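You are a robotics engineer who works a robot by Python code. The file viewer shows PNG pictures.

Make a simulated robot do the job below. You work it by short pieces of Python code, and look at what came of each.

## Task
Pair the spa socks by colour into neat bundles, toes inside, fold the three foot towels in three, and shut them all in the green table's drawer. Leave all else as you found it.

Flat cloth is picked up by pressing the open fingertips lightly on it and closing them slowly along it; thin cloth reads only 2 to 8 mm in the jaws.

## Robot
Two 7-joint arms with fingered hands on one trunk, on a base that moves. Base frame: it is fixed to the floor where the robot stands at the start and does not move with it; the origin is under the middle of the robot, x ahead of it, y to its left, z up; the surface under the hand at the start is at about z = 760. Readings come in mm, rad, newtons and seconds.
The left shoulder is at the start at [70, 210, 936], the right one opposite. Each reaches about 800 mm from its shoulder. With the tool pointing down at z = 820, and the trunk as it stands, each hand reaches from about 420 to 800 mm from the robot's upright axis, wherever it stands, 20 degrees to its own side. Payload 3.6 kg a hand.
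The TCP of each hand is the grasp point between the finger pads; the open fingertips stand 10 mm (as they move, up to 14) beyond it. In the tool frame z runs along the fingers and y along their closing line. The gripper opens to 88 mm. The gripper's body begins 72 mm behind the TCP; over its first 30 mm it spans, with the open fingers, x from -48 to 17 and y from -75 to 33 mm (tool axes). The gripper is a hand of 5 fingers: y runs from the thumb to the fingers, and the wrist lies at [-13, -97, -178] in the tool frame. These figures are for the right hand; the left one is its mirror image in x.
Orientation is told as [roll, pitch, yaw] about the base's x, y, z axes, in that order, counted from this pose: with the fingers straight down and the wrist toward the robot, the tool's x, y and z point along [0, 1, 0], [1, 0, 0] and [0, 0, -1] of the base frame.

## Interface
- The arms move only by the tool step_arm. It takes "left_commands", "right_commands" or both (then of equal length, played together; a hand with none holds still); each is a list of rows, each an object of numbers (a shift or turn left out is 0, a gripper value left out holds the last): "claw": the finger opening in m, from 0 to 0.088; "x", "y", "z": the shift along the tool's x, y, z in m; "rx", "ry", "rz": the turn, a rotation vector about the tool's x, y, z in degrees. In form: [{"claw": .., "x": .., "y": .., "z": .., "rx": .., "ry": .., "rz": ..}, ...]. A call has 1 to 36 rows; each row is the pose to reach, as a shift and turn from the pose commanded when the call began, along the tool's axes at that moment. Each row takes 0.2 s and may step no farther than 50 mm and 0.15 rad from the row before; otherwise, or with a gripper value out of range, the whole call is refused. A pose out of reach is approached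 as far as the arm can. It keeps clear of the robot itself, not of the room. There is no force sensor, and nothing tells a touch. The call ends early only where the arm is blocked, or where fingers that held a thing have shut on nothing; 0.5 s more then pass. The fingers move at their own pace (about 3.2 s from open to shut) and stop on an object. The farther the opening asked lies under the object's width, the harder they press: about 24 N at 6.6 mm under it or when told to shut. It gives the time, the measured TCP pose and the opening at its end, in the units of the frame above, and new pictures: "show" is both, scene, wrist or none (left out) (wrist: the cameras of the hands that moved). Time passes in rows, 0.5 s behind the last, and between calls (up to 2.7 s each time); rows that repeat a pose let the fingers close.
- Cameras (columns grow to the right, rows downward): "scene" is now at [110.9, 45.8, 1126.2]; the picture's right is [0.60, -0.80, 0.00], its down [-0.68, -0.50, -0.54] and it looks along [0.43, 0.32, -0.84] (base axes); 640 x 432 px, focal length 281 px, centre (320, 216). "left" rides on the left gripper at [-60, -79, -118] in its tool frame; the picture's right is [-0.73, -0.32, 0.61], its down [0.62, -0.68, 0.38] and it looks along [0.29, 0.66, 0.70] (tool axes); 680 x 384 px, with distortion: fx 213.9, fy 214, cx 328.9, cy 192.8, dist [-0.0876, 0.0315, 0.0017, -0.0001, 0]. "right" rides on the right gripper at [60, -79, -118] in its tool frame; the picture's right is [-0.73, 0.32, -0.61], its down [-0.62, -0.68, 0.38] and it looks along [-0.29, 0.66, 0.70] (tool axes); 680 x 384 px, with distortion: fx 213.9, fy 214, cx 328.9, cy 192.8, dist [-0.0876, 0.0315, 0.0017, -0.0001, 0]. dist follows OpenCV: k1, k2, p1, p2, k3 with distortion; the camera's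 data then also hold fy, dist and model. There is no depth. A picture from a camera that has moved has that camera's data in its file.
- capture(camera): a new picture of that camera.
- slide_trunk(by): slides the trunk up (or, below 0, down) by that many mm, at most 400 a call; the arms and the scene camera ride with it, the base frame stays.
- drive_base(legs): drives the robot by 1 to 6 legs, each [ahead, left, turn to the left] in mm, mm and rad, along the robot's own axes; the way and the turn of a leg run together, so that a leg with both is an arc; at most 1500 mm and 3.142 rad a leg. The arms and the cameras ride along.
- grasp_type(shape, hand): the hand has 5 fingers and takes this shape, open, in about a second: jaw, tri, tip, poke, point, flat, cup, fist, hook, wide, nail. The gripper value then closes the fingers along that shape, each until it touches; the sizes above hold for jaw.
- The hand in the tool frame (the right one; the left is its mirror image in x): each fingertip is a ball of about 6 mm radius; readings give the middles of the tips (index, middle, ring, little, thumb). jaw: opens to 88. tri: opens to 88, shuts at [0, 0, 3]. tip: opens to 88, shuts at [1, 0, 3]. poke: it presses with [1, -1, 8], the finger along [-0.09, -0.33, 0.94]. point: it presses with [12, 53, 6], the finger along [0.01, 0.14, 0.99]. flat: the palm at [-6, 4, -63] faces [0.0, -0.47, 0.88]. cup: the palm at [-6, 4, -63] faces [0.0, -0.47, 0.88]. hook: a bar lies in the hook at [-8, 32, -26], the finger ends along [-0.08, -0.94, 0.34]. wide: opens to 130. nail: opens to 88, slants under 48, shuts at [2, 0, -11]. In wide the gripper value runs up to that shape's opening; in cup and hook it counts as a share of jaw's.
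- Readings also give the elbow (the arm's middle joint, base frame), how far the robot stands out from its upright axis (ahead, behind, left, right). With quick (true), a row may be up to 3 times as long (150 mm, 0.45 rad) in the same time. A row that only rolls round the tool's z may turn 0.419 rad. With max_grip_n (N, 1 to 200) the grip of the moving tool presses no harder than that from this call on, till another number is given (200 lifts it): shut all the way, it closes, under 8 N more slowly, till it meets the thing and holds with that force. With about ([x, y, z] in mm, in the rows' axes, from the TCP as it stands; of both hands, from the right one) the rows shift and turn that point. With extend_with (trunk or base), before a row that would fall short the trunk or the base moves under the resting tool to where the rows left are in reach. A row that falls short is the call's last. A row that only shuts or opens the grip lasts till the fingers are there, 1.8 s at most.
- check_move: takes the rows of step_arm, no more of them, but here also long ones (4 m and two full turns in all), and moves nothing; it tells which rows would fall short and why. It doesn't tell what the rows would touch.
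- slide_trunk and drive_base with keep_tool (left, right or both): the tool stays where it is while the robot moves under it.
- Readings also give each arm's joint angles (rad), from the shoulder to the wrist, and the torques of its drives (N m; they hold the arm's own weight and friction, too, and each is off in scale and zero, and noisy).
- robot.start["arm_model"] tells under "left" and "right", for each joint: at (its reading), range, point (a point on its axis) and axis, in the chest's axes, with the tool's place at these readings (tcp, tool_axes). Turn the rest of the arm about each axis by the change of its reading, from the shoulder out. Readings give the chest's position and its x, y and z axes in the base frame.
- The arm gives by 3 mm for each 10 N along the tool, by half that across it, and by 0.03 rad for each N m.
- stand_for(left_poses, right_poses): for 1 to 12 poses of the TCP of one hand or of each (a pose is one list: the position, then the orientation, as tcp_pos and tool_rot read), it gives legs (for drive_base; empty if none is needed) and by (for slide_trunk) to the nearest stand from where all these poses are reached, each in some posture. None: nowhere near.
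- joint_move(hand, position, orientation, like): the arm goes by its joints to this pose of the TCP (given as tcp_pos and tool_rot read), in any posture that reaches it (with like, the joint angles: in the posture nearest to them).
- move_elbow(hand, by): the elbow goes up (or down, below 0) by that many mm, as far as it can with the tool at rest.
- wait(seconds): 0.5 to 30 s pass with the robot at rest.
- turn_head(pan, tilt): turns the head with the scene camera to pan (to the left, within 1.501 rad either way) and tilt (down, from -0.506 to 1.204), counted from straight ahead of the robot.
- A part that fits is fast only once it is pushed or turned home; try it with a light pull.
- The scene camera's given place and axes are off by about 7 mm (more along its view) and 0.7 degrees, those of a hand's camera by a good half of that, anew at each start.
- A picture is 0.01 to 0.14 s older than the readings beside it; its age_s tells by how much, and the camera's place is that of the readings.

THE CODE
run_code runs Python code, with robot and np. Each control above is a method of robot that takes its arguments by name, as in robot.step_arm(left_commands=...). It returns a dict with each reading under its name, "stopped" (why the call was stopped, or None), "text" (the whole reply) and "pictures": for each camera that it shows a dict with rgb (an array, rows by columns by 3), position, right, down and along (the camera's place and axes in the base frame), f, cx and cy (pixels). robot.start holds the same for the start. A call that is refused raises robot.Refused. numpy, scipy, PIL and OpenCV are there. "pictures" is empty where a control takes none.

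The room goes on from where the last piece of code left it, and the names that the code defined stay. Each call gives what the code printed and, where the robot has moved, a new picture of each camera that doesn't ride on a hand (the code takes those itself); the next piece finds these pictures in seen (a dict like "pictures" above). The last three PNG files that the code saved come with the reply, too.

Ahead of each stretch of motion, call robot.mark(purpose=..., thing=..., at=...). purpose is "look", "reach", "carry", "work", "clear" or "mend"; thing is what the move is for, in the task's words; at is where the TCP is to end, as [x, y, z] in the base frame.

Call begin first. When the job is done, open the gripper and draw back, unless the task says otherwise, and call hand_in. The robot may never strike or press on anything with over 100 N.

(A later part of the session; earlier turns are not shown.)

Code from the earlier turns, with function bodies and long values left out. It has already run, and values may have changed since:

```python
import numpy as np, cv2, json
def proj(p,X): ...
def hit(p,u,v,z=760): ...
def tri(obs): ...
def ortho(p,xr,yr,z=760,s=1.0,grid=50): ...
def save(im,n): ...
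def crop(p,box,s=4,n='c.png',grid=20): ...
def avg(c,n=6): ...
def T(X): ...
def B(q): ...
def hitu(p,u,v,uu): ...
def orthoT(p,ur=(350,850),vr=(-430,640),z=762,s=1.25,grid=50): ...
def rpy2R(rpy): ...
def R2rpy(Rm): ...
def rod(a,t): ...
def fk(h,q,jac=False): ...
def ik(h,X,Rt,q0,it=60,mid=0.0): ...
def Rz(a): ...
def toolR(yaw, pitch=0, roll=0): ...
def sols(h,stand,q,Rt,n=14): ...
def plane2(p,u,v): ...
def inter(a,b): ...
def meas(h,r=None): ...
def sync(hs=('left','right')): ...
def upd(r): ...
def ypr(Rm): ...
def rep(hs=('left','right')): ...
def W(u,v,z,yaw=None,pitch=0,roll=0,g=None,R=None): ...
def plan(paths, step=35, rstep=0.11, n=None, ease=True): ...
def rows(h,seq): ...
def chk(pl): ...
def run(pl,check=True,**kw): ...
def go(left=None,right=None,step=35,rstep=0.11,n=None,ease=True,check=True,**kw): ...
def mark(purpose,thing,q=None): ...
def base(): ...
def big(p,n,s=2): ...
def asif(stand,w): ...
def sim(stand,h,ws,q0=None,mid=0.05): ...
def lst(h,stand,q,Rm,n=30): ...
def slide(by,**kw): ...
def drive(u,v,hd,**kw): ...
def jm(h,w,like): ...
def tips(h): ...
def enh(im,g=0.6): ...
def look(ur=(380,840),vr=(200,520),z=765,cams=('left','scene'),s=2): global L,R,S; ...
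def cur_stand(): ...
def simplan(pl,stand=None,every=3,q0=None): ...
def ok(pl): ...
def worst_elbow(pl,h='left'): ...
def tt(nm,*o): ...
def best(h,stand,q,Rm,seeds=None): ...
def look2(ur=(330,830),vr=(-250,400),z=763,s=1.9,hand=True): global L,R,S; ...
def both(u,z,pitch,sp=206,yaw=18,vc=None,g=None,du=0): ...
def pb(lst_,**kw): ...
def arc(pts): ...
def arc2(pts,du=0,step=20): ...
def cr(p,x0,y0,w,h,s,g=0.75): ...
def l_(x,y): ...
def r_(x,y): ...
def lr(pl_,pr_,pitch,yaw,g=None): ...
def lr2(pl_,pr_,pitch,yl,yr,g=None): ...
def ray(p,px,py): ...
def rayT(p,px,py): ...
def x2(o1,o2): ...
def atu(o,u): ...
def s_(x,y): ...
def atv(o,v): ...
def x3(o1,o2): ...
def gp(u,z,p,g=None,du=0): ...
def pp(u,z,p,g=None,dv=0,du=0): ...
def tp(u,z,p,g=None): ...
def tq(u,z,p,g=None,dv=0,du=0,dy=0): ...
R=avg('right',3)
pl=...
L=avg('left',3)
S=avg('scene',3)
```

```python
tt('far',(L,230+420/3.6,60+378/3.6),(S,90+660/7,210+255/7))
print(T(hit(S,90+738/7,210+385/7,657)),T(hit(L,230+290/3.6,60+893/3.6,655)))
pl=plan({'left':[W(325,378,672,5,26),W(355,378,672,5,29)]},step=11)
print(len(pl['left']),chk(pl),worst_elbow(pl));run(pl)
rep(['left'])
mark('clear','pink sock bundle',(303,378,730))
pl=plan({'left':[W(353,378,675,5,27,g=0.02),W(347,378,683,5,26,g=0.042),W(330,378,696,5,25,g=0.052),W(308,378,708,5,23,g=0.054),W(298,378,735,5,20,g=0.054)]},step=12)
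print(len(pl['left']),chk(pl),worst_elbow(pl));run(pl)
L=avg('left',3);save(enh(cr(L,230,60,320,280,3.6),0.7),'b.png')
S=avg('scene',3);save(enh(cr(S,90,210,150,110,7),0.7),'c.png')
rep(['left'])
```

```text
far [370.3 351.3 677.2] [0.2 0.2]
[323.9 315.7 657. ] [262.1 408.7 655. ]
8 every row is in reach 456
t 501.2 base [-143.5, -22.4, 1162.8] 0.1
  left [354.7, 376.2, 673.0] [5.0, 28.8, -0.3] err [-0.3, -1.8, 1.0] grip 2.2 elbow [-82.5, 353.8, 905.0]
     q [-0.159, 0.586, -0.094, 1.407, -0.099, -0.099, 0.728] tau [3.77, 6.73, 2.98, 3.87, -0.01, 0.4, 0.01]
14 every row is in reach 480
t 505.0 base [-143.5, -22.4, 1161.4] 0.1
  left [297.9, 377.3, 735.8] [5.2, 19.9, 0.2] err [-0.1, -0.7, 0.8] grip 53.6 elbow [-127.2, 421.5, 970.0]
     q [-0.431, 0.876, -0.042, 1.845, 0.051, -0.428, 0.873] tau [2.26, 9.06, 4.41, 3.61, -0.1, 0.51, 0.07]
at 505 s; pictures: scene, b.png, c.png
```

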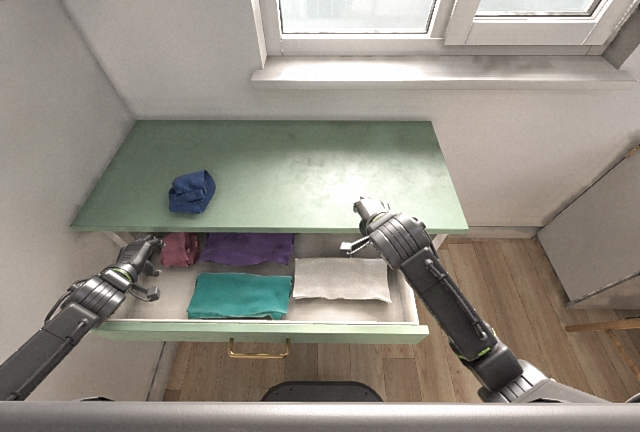

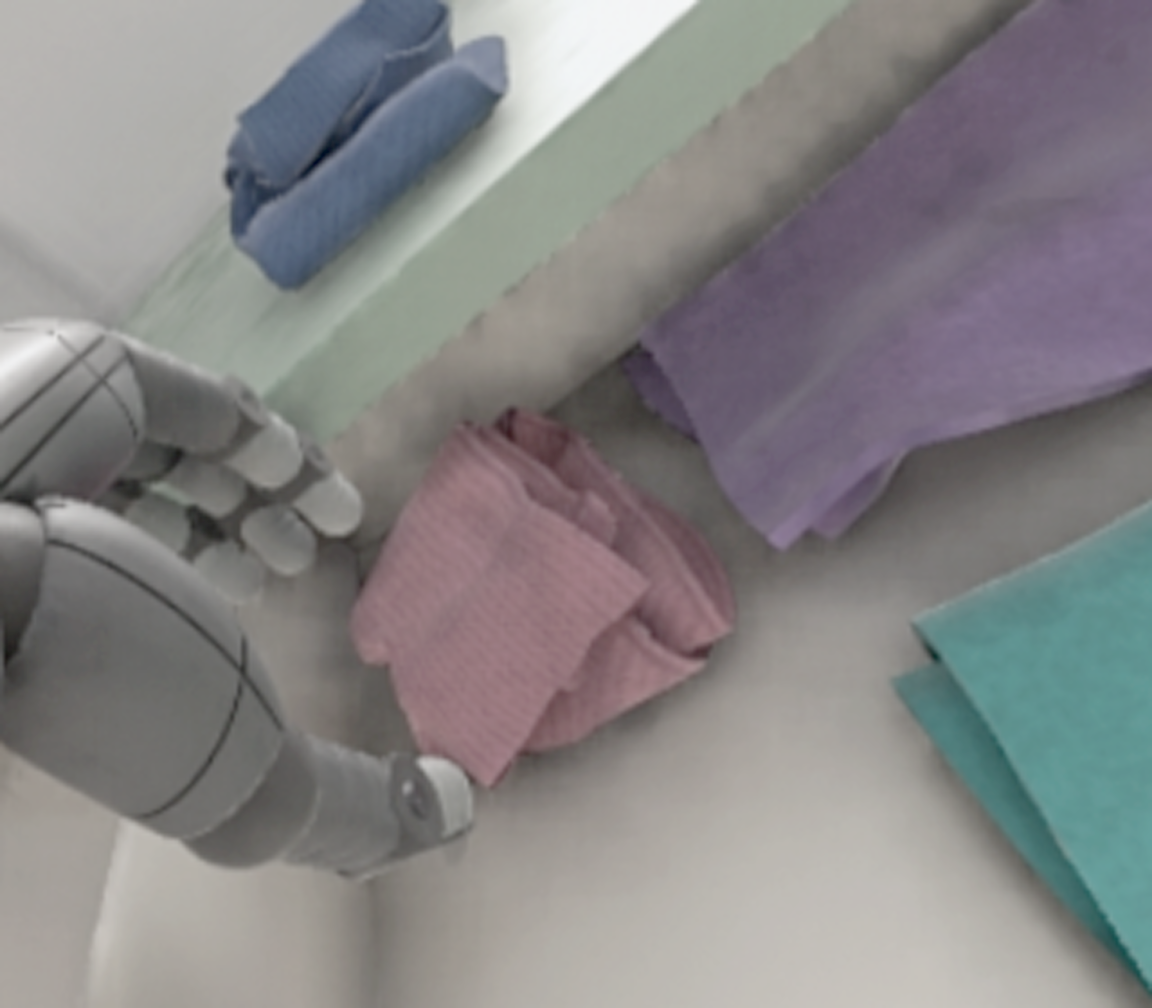

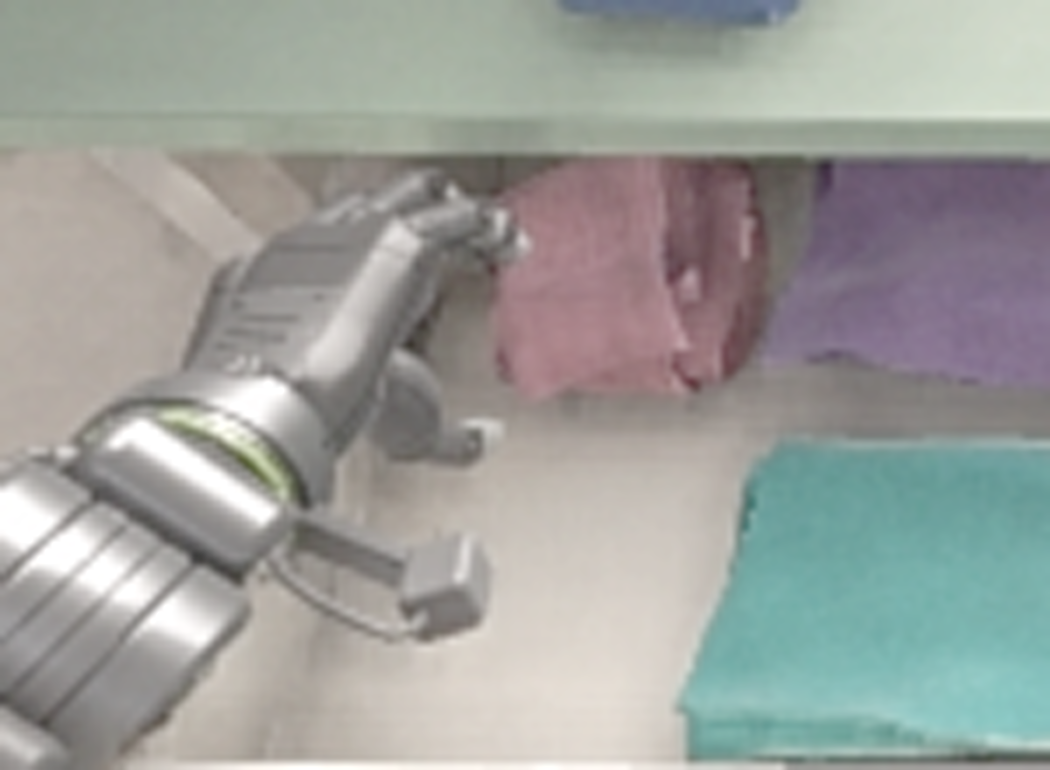

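```python
mark('reach','blue sock bundle',(450,330,780))
pl=plan({'left':[W(300,374,785,4,18,g=0.062),W(345,355,835,3,15,g=0.072),W(430,328,846,2,12,g=0.082)]},step=32)
print(len(pl['left']),chk(pl),worst_elbow(pl));run(pl)
L0=L
L=avg('left',5);save(enh(cr(L,260,110,220,200,5),0.7),'b.png')
S=avg('scene',5);save(enh(cr(S,140,150,110,80,10),0.7),'c.png')
a=orthoT(L,(380,600),(240,420),s=4.5,z=780,grid=20);save(enh(a,0.7),'a.png')
rep(['left'])
```

```text
9 every row is in reach 490
t 507.3 base [-143.5, -22.4, 1161.4] 0.1
  left [430.6, 328.1, 847.1] [1.9, 11.7, 0.0] err [0.6, 0.1, 1.1] grip 83.6 elbow [20.0, 427.7, 993.0]
     q [0.353, 0.944, -0.44, 1.754, 0.574, -0.902, 0.569] tau [7.76, 7.81, 5.12, 3.07, -0.26, 0.6, 0.05]
at 507 s; pictures: scene, b.png, c.png, a.png
```

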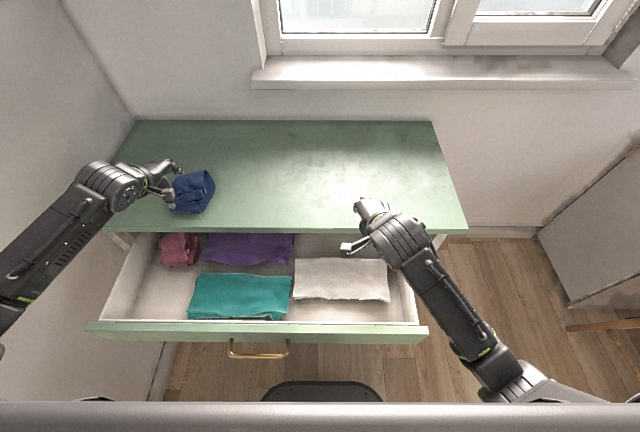

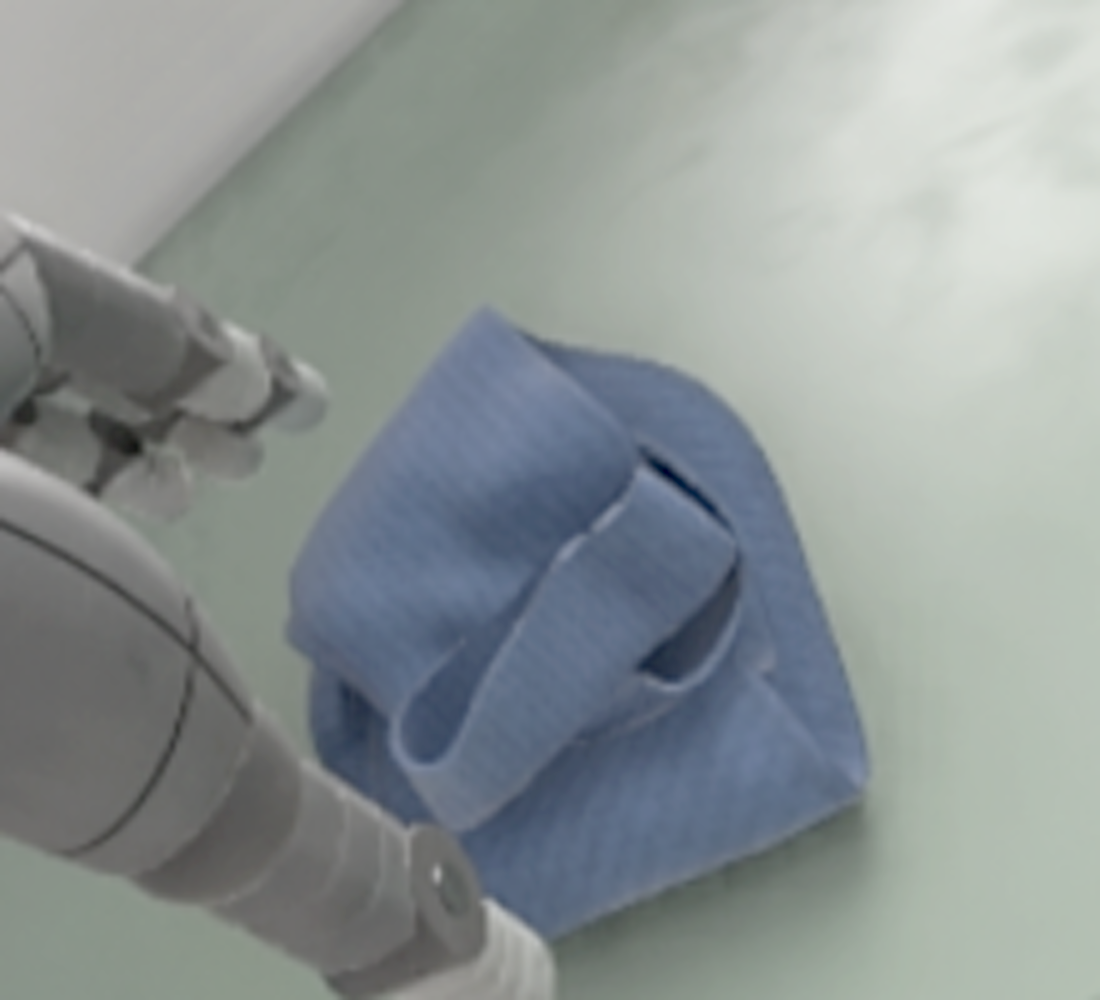

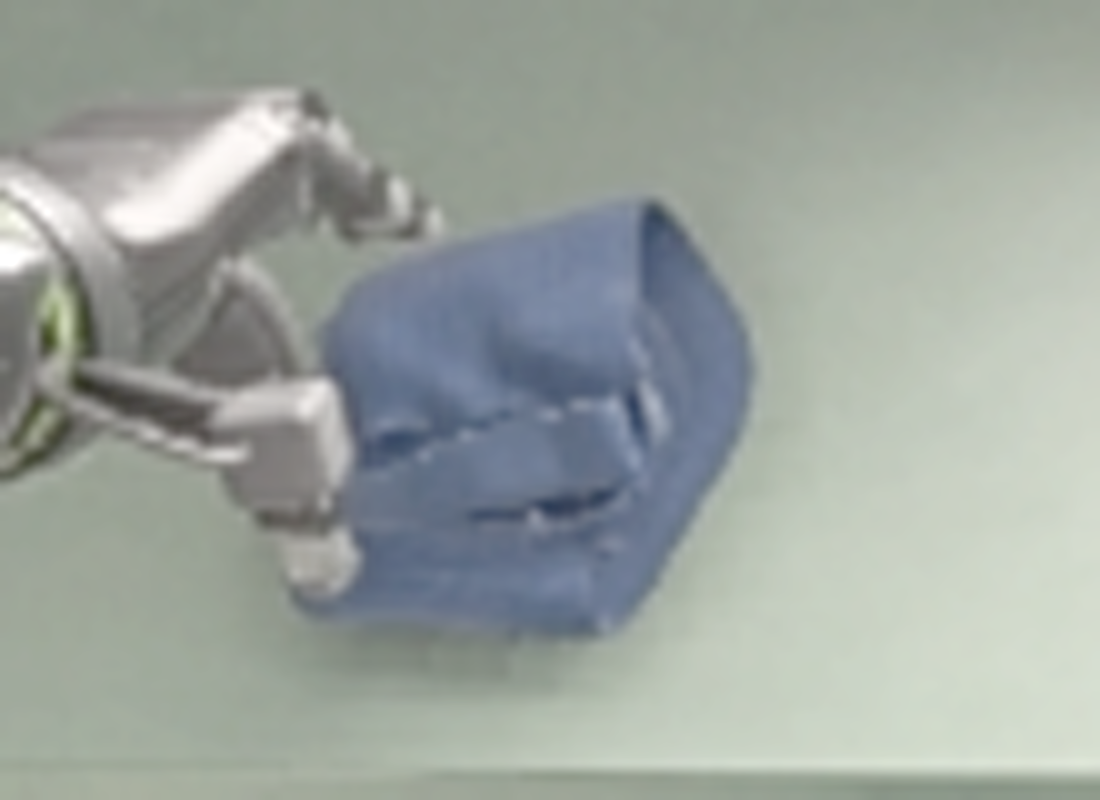

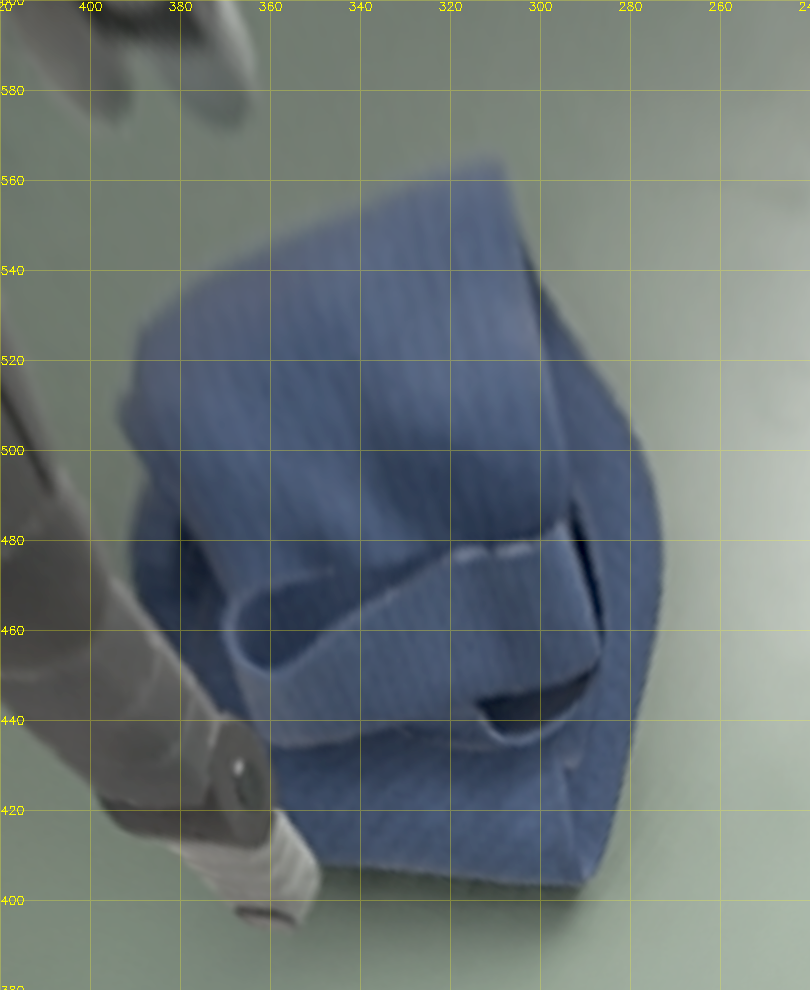

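```python
a_=lambda x,y:(L,260+x/5,110+y/5);b_=lambda x,y:(S,140+x/10,150+y/10)
for nm,p,q in [('far right',(487,308),(645,200)),('rim right',(640,465),(617,398)),('crease right',(735,548),(635,475)),('near right',(862,785),(603,628)),('rim left',(425,768),(365,468)),('rim mid',(562,555),(523,410)),('inner cuff',(668,690),(538,520)),('toe edge',(768,668),(605,548))]:
    tt(nm,a_(*p),b_(*q))
```

```text
far right [565.4 308.8 775.8] [1. 1.]
rim right [484.6 294.8 780.3] [1. 1.]
crease right [462.7 288.2 771.6] [2.7 2.7]
near right [414.3 289.1 767.2] [4.7 4.7]
rim left [404.8 317.8 846.5] [5.9 5.9]
rim mid [479.4 318.9 779.4] [2.2 2.2]
inner cuff [446.  311.4 771.6] [4.3 4.3]
toe edge [441.8 294.4 765.7] [3.8 3.8]
at 507 s; pictures: none, as the robot has not moved
```

```python
pl=plan({'left':[W(438,324,815,4,12,g=0.074),W(437,323,795,5,12,g=0.068),W(436,323,778.5,5,12,g=0.064)]},step=15)
print(len(pl['left']),chk(pl),worst_elbow(pl));run(pl)
L=avg('left',3);save(enh(cr(L,230,80,280,240,4),0.7),'a.png')
rep(['left']);print(tips('left'))
```

```text
7 every row is in reach 458
t 509.2 base [-143.5, -22.4, 1161.4] 0.1
  left [436.3, 322.9, 779.3] [5.1, 12.0, 0.0] err [0.3, -0.1, 0.8] grip 62.5 elbow [20.9, 399.5, 959.0]
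     q [0.307, 0.81, -0.466, 1.606, 0.396, -0.798, 0.62] tau [7.26, 8.08, 4.38, 3.57, -0.16, 0.41, 0.03]
[[474.1 320.3 783.5]
 [472.  335.  783.7]
 [470.8 348.5 785.8]
 [467.5 361.2 798.2]
 [405.  320.2 769.1]]
at 509 s; pictures: scene, a.png
```

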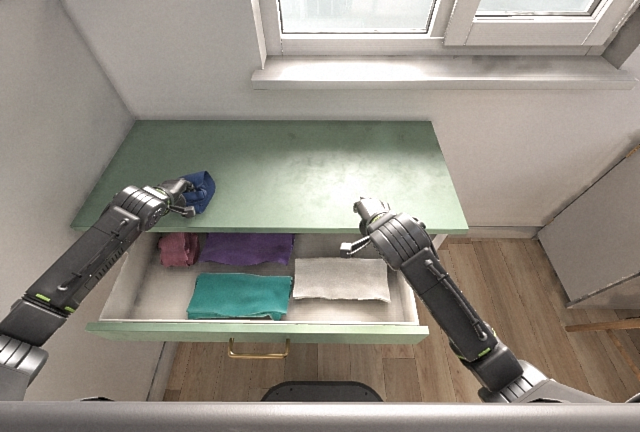

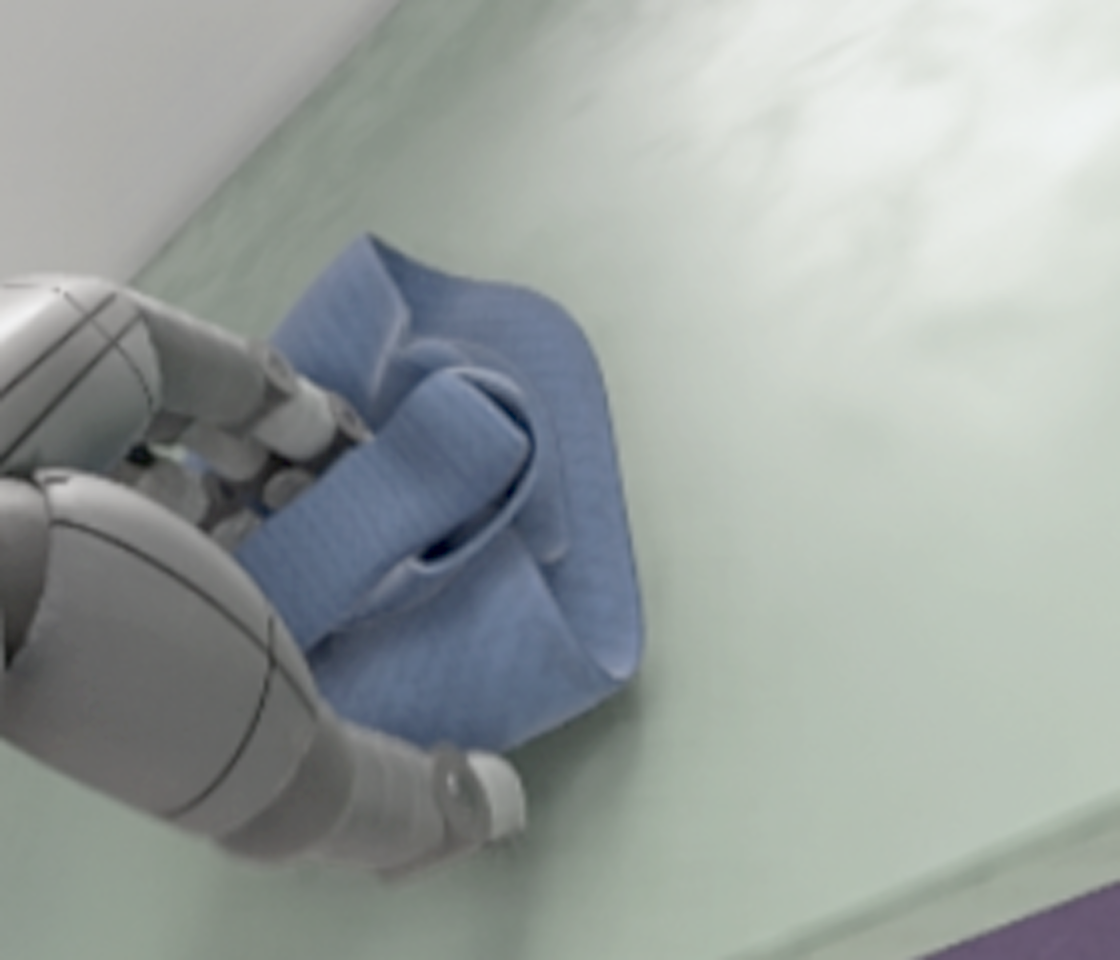

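```python
pl=plan({'left':[W(439,323,775.5,5,11,g=0.045),W(442,324,773.5,5,12,g=0.026),W(444,324,774.5,5,17,g=0.01),W(445,324,777,5,24,g=0.002)]},n=15,ease=False)
print(chk(pl));run(pl)
L=avg('left',3);save(enh(cr(L,230,100,280,240,4),0.7),'a.png')
rep(['left']);print(tips('left'))
mark('carry','blue sock bundle',(228,376,672))
pl=plan({'left':[W(444,324,812,5,23)]},step=12)
run(pl)
L=avg('left',3);save(enh(cr(L,230,100,280,240,4),0.7),'b.png')
S=avg('scene',3);save(enh(cr(S,110,140,150,100,7),0.7),'c.png')
rep(['left'])
```

```text
every row is in reach
t 512.9 base [-143.5, -22.4, 1162.5] 0.1
  left [444.8, 323.2, 778.0] [4.7, 23.9, 0.2] err [-0.2, -0.8, 1.0] grip 12.6 elbow [-1.3, 386.6, 939.0]
     q [0.187, 0.744, -0.379, 1.6, 0.126, -0.581, 0.738] tau [6.79, 7.03, 3.55, 3.09, -0.19, 0.25, 0.08]
[[459.6 320.7 781.5]
 [457.8 334.7 781.1]
 [453.7 347.1 781.4]
 [447.4 358.  792.3]
 [440.6 321.8 775.9]]
t 514.5 base [-143.5, -22.4, 1162.5] 0.1
  left [443.7, 323.7, 812.6] [4.7, 23.2, 0.2] err [-0.3, -0.3, 0.6] grip 11.1 elbow [1.0, 400.8, 953.0]
     q [0.206, 0.806, -0.372, 1.698, 0.204, -0.681, 0.728] tau [7.9, 8.49, 4.76, 4.32, -0.19, 0.51, 0.04]
at 515 s; pictures: scene, a.png, b.png, c.png
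```

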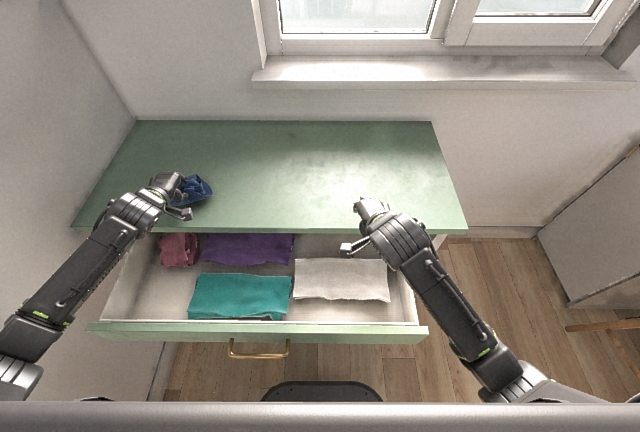

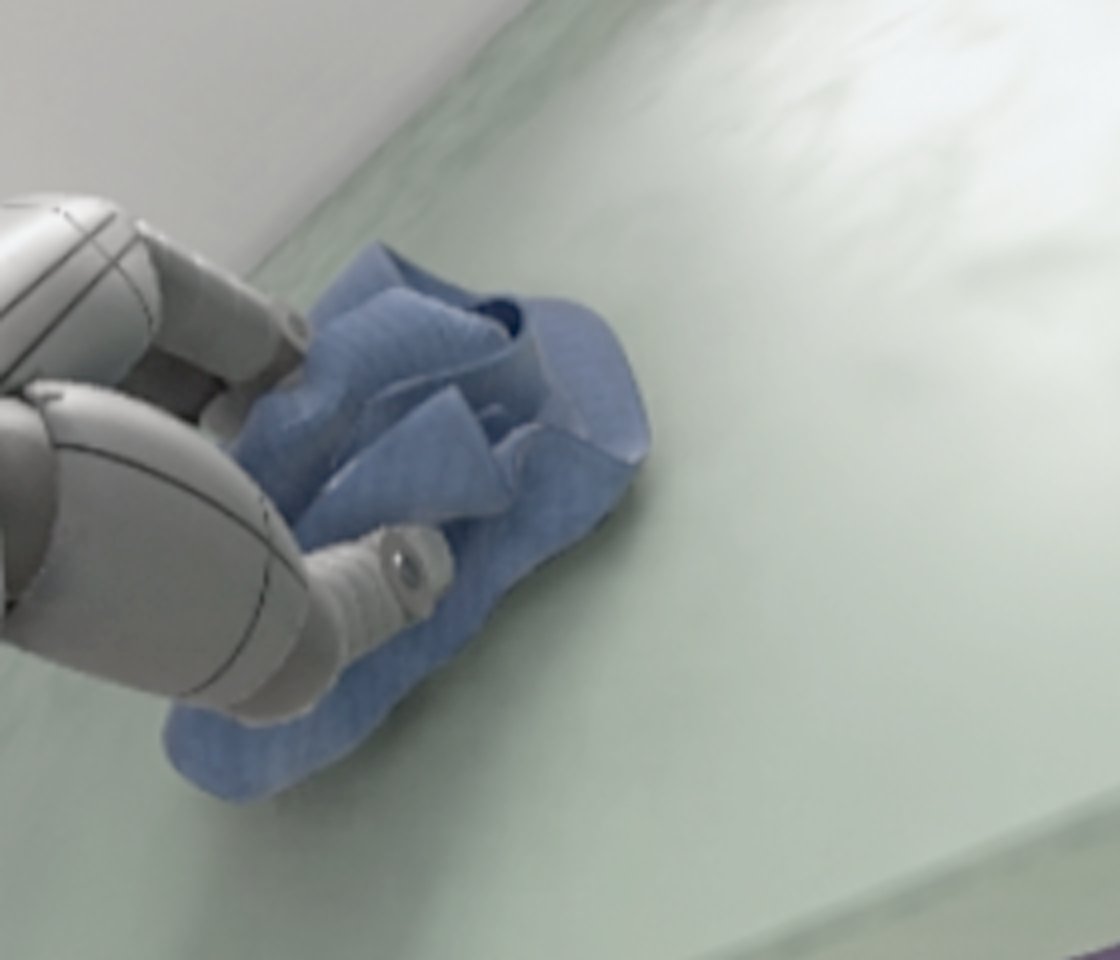

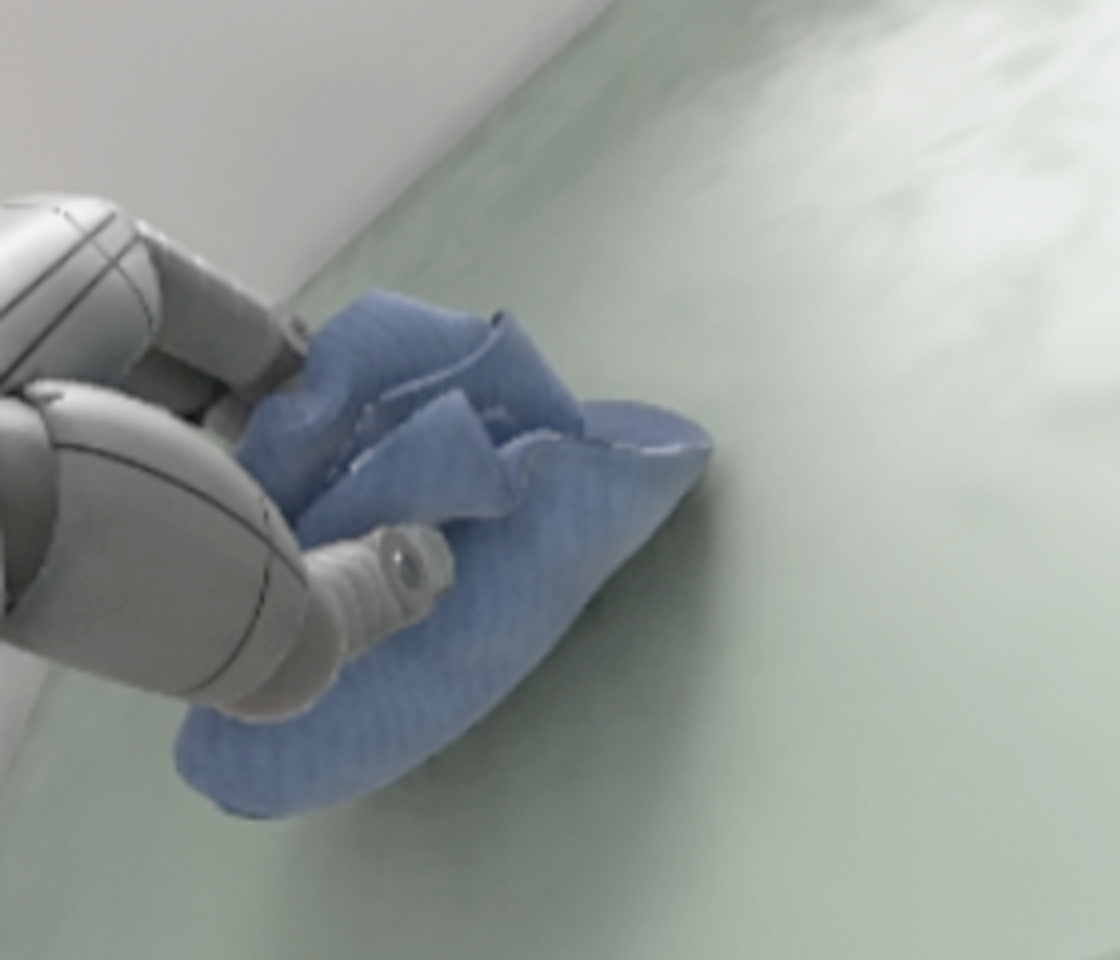

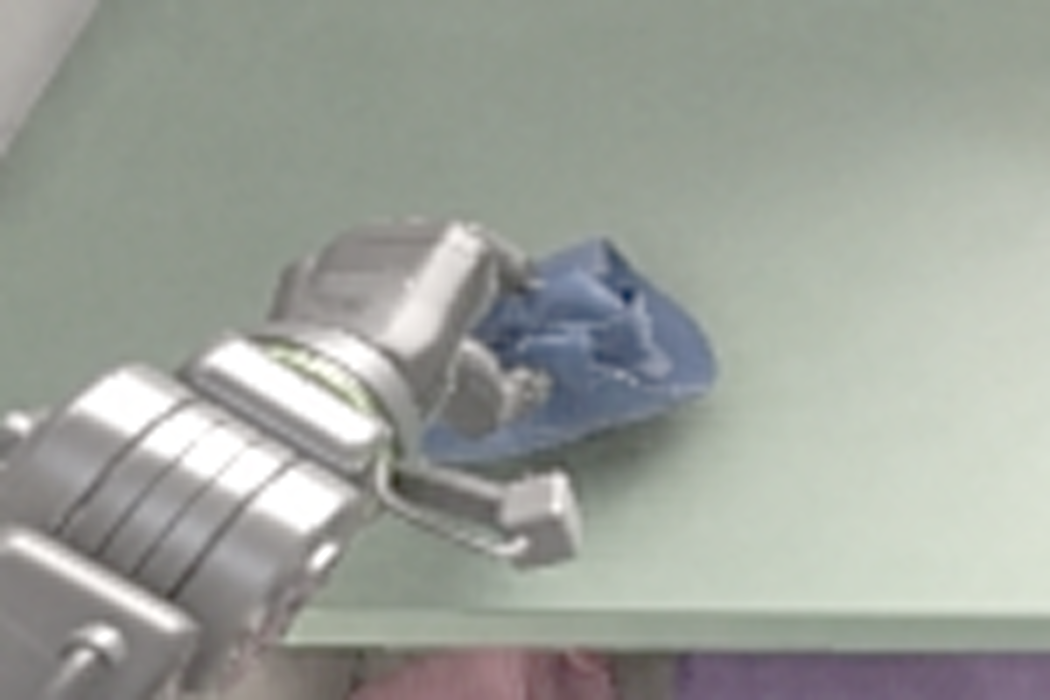

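```python
pl=plan({'left':[W(430,326,855,5,22),W(375,342,865,4,20),W(310,365,835,3,18),W(280,372,785,3,17),W(276,372,742,3,16),W(264,372,720,3,14),W(250,372,703,3,11)]},step=18)
print(len(pl['left']),chk(pl),worst_elbow(pl));run(pl)
L=avg('left',3);save(enh(cr(L,230,60,320,280,3.6),0.7),'b.png')
S=avg('scene',3);save(enh(cr(S,80,220,150,110,7),0.7),'c.png')
rep(['left'])
```

```text
21 every row is in reach 493
t 519.3 base [-143.5, -22.4, 1162.5] 0.1
  left [250.2, 371.3, 703.1] [3.0, 11.0, -0.1] err [0.2, -0.7, 0.1] grip 7.0 elbow [-136.4, 433.7, 991.0]
     q [-0.52, 0.946, -0.08, 1.859, 0.159, -0.447, 0.833] tau [2.09, 9.23, 4.1, 3.36, -0.07, 0.41, 0.04]
at 520 s; pictures: scene, b.png, c.png
```

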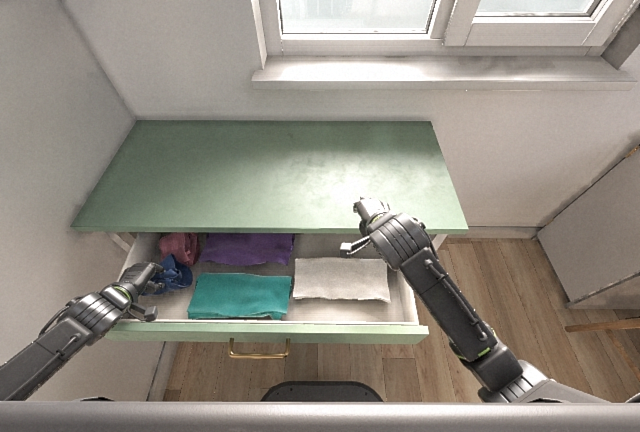

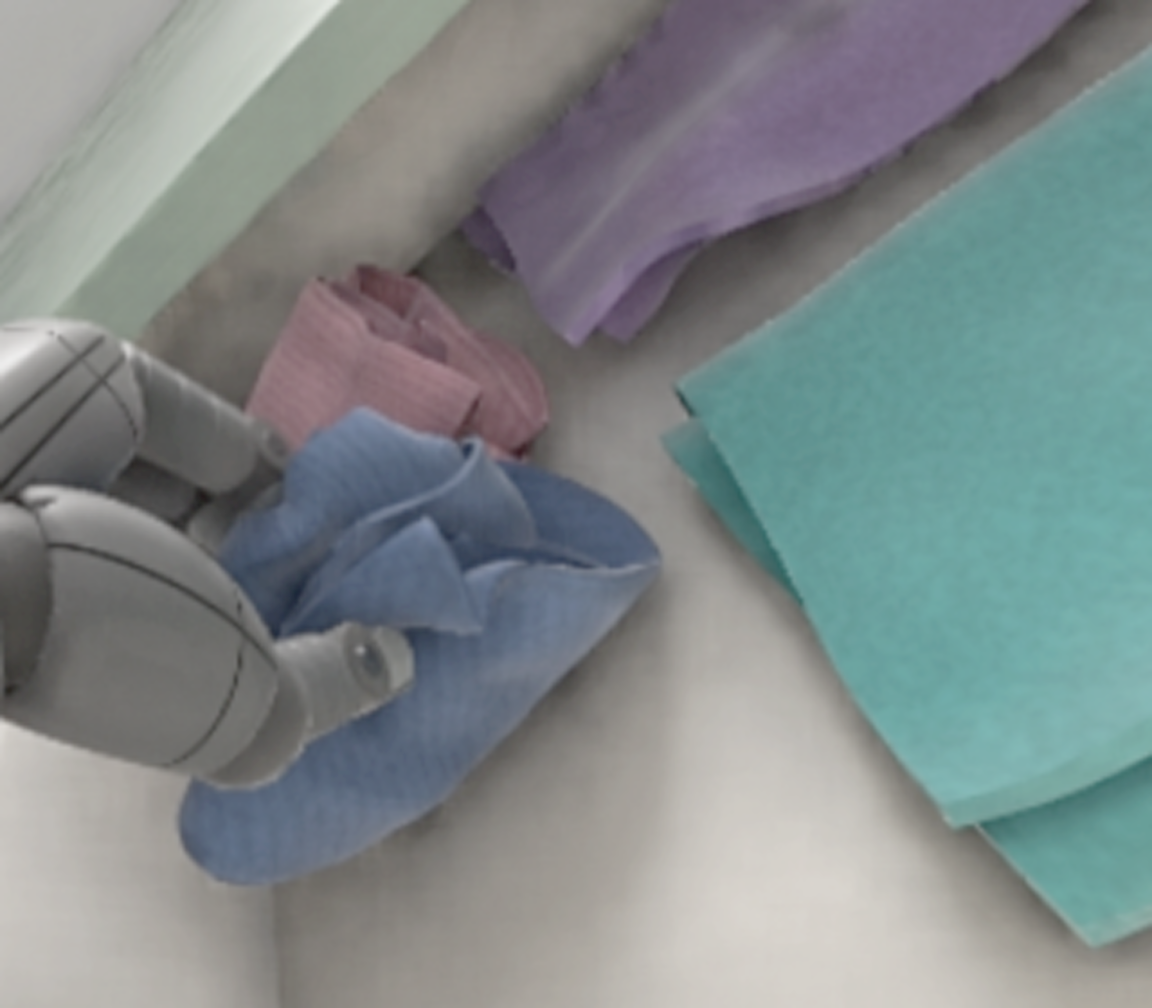

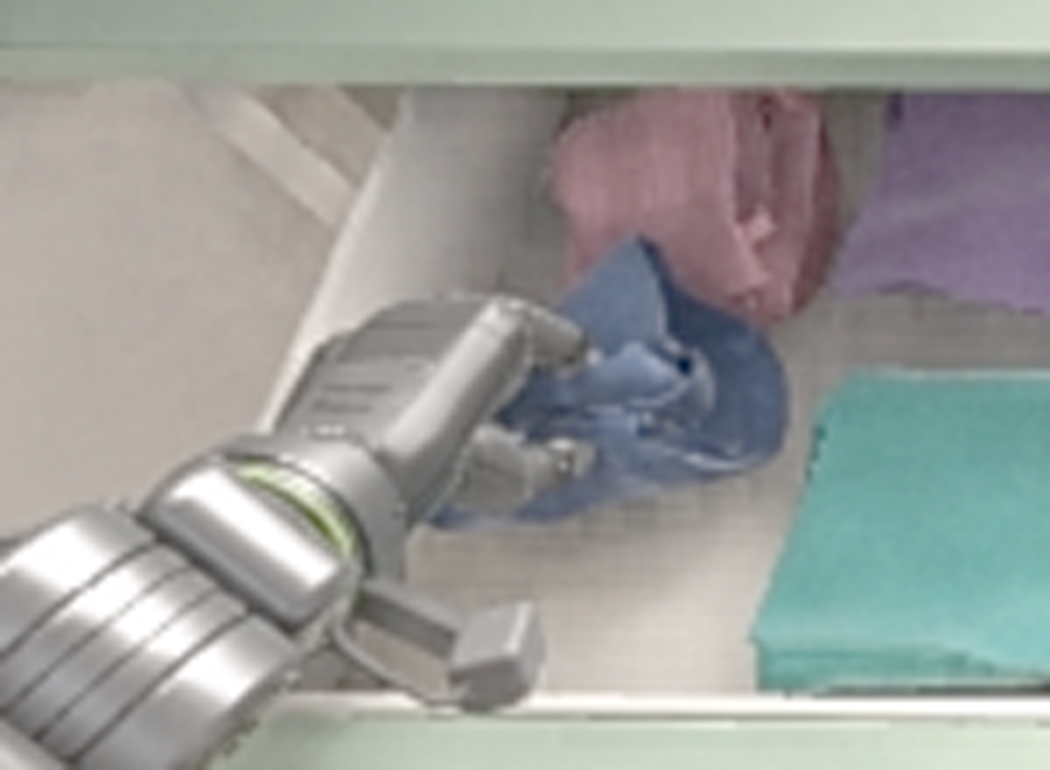

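```python
pl=plan({'left':[W(230,372,689,3,6),W(216,372,677,3,3),W(213,372,674,3,2)]},step=10)
print(len(pl['left']),chk(pl),worst_elbow(pl));run(pl)
rep(['left'])
mark('clear','blue sock bundle',(210,372,735))
pl=plan({'left':[W(213,372,675,3,1,g=0.024),W(211,372,681,3,0,g=0.046),W(208,372,700,3,0,g=0.054),W(210,372,740,3,3,g=0.054)]},step=12)
print(len(pl['left']),chk(pl),worst_elbow(pl));run(pl)
L=avg('left',3);save(enh(cr(L,230,60,320,280,3.6),0.7),'b.png')
S=avg('scene',3);save(enh(cr(S,80,220,150,110,7),0.7),'c.png')
rep(['left'])
```

```text
7 every row is in reach 482
t 521.9 base [-143.5, -22.4, 1162.3] 0.1
  left [213.2, 371.8, 674.7] [3.0, 2.0, 0.0] err [0.2, -0.2, 0.7] grip 4.8 elbow [-128.2, 446.6, 1008.0]
     q [-0.531, 1.03, -0.175, 1.843, 0.248, -0.497, 0.85] tau [1.72, 8.9, 3.31, 2.26, -0.03, 0.1, -0.03]
14 every row is in reach 492
t 525.1 base [-143.5, -22.4, 1162.3] 0.1
  left [209.8, 372.0, 740.6] [3.1, 2.9, -0.3] err [-0.2, -0.0, 0.6] grip 53.6 elbow [-135.3, 469.7, 1058.0]
     q [-0.794, 1.162, 0.099, 2.058, 0.302, -0.569, 0.939] tau [2.24, 7.94, 3.93, 2.5, -0.1, 0.41, 0.03]
at 525 s; pictures: scene, b.png, c.png
```

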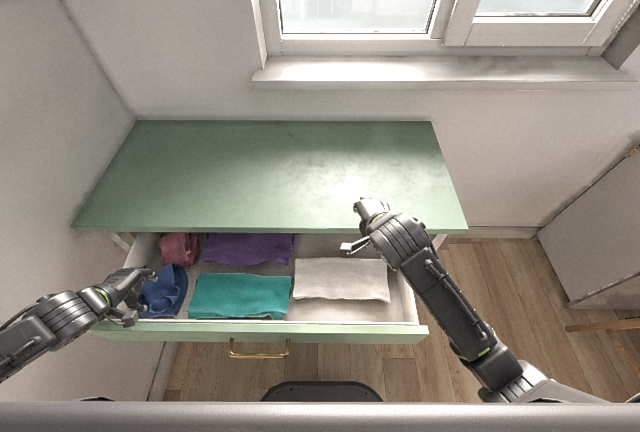

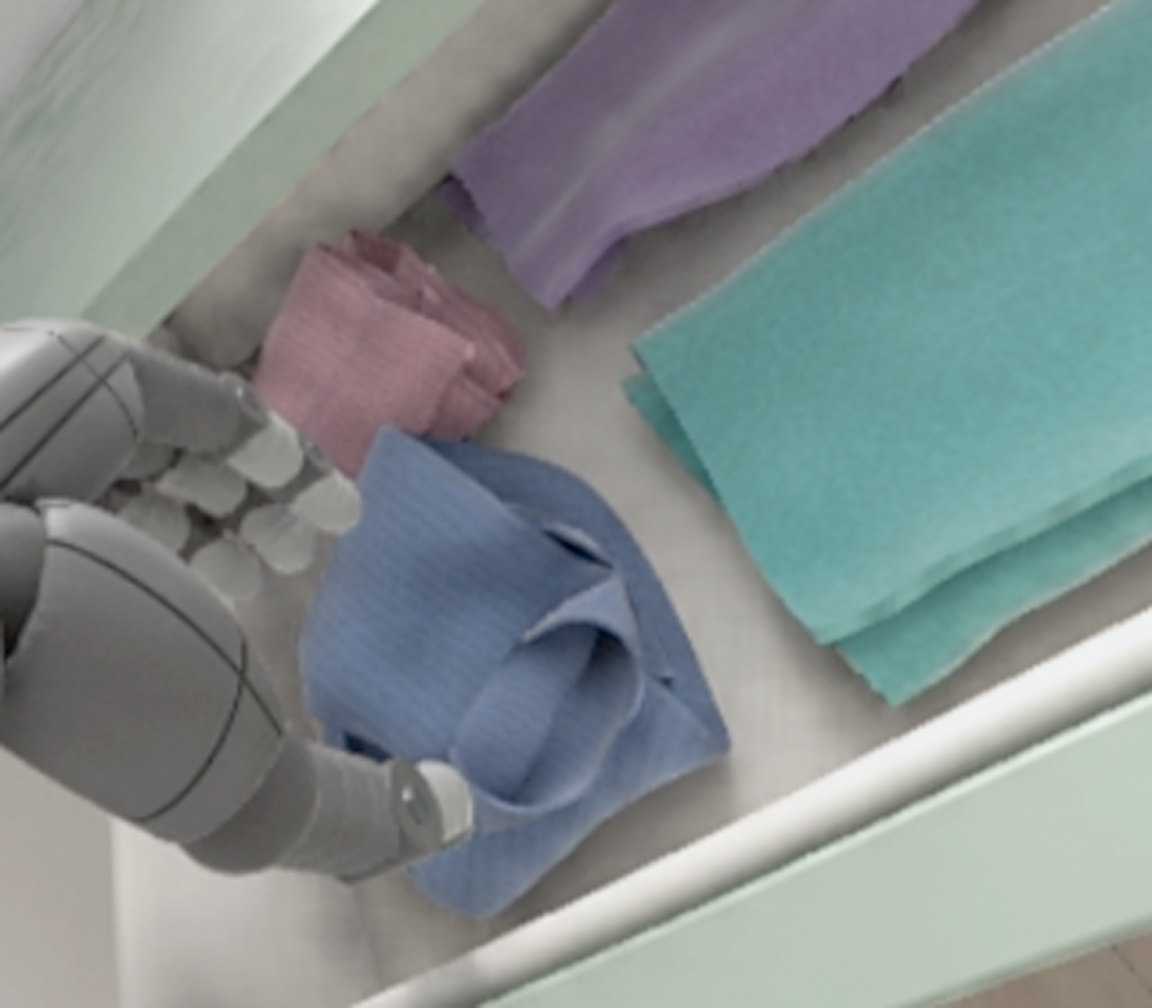

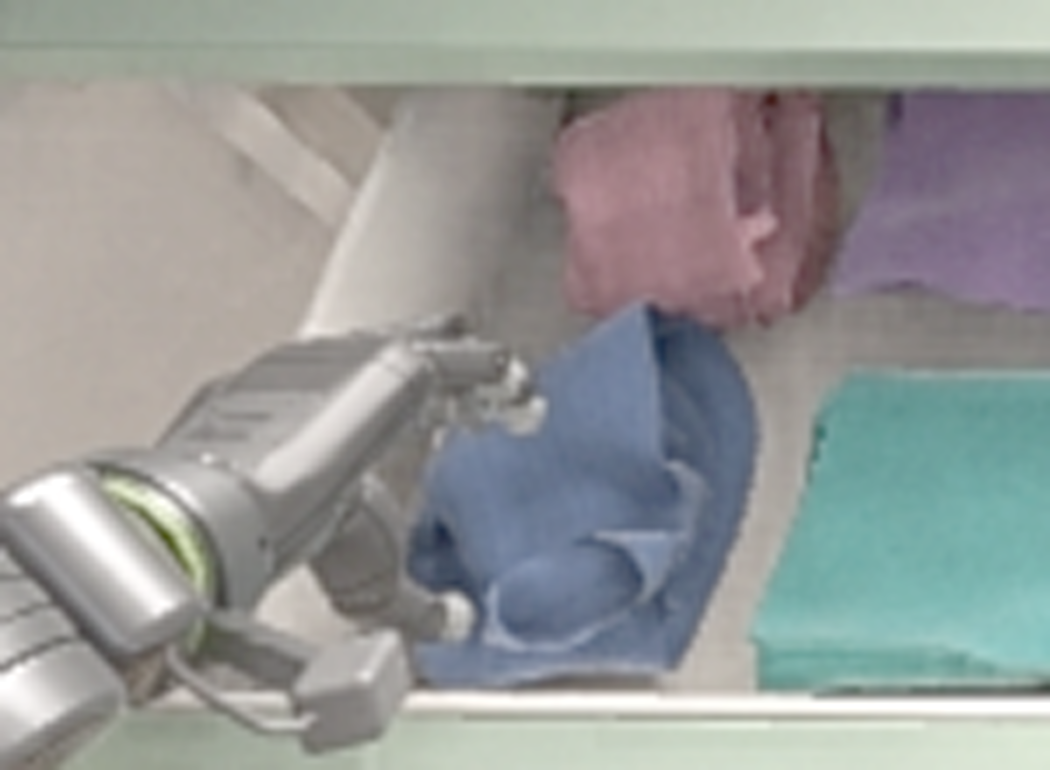

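```python
L=avg('left',8);S=avg('scene',8)
save(enh(cr(L,300,165,150,160,7),0.7),'b.png')
save(enh(cr(S,128,255,72,72,14),0.7),'c.png')
a=orthoT(L,(150,340),(290,460),s=4,z=685,grid=20);b=orthoT(S,(150,340),(290,460),s=4,z=685,grid=20);save(enh(np.hstack([a,b]),0.7),'a.png')
print(T(np.array(L['position'])),T(np.array(S['position'])))
```

```text
[126.8 306.8 854.1] [ -11.3  -22.2 1356.6]
at 525 s; pictures: b.png, c.png, a.png
```

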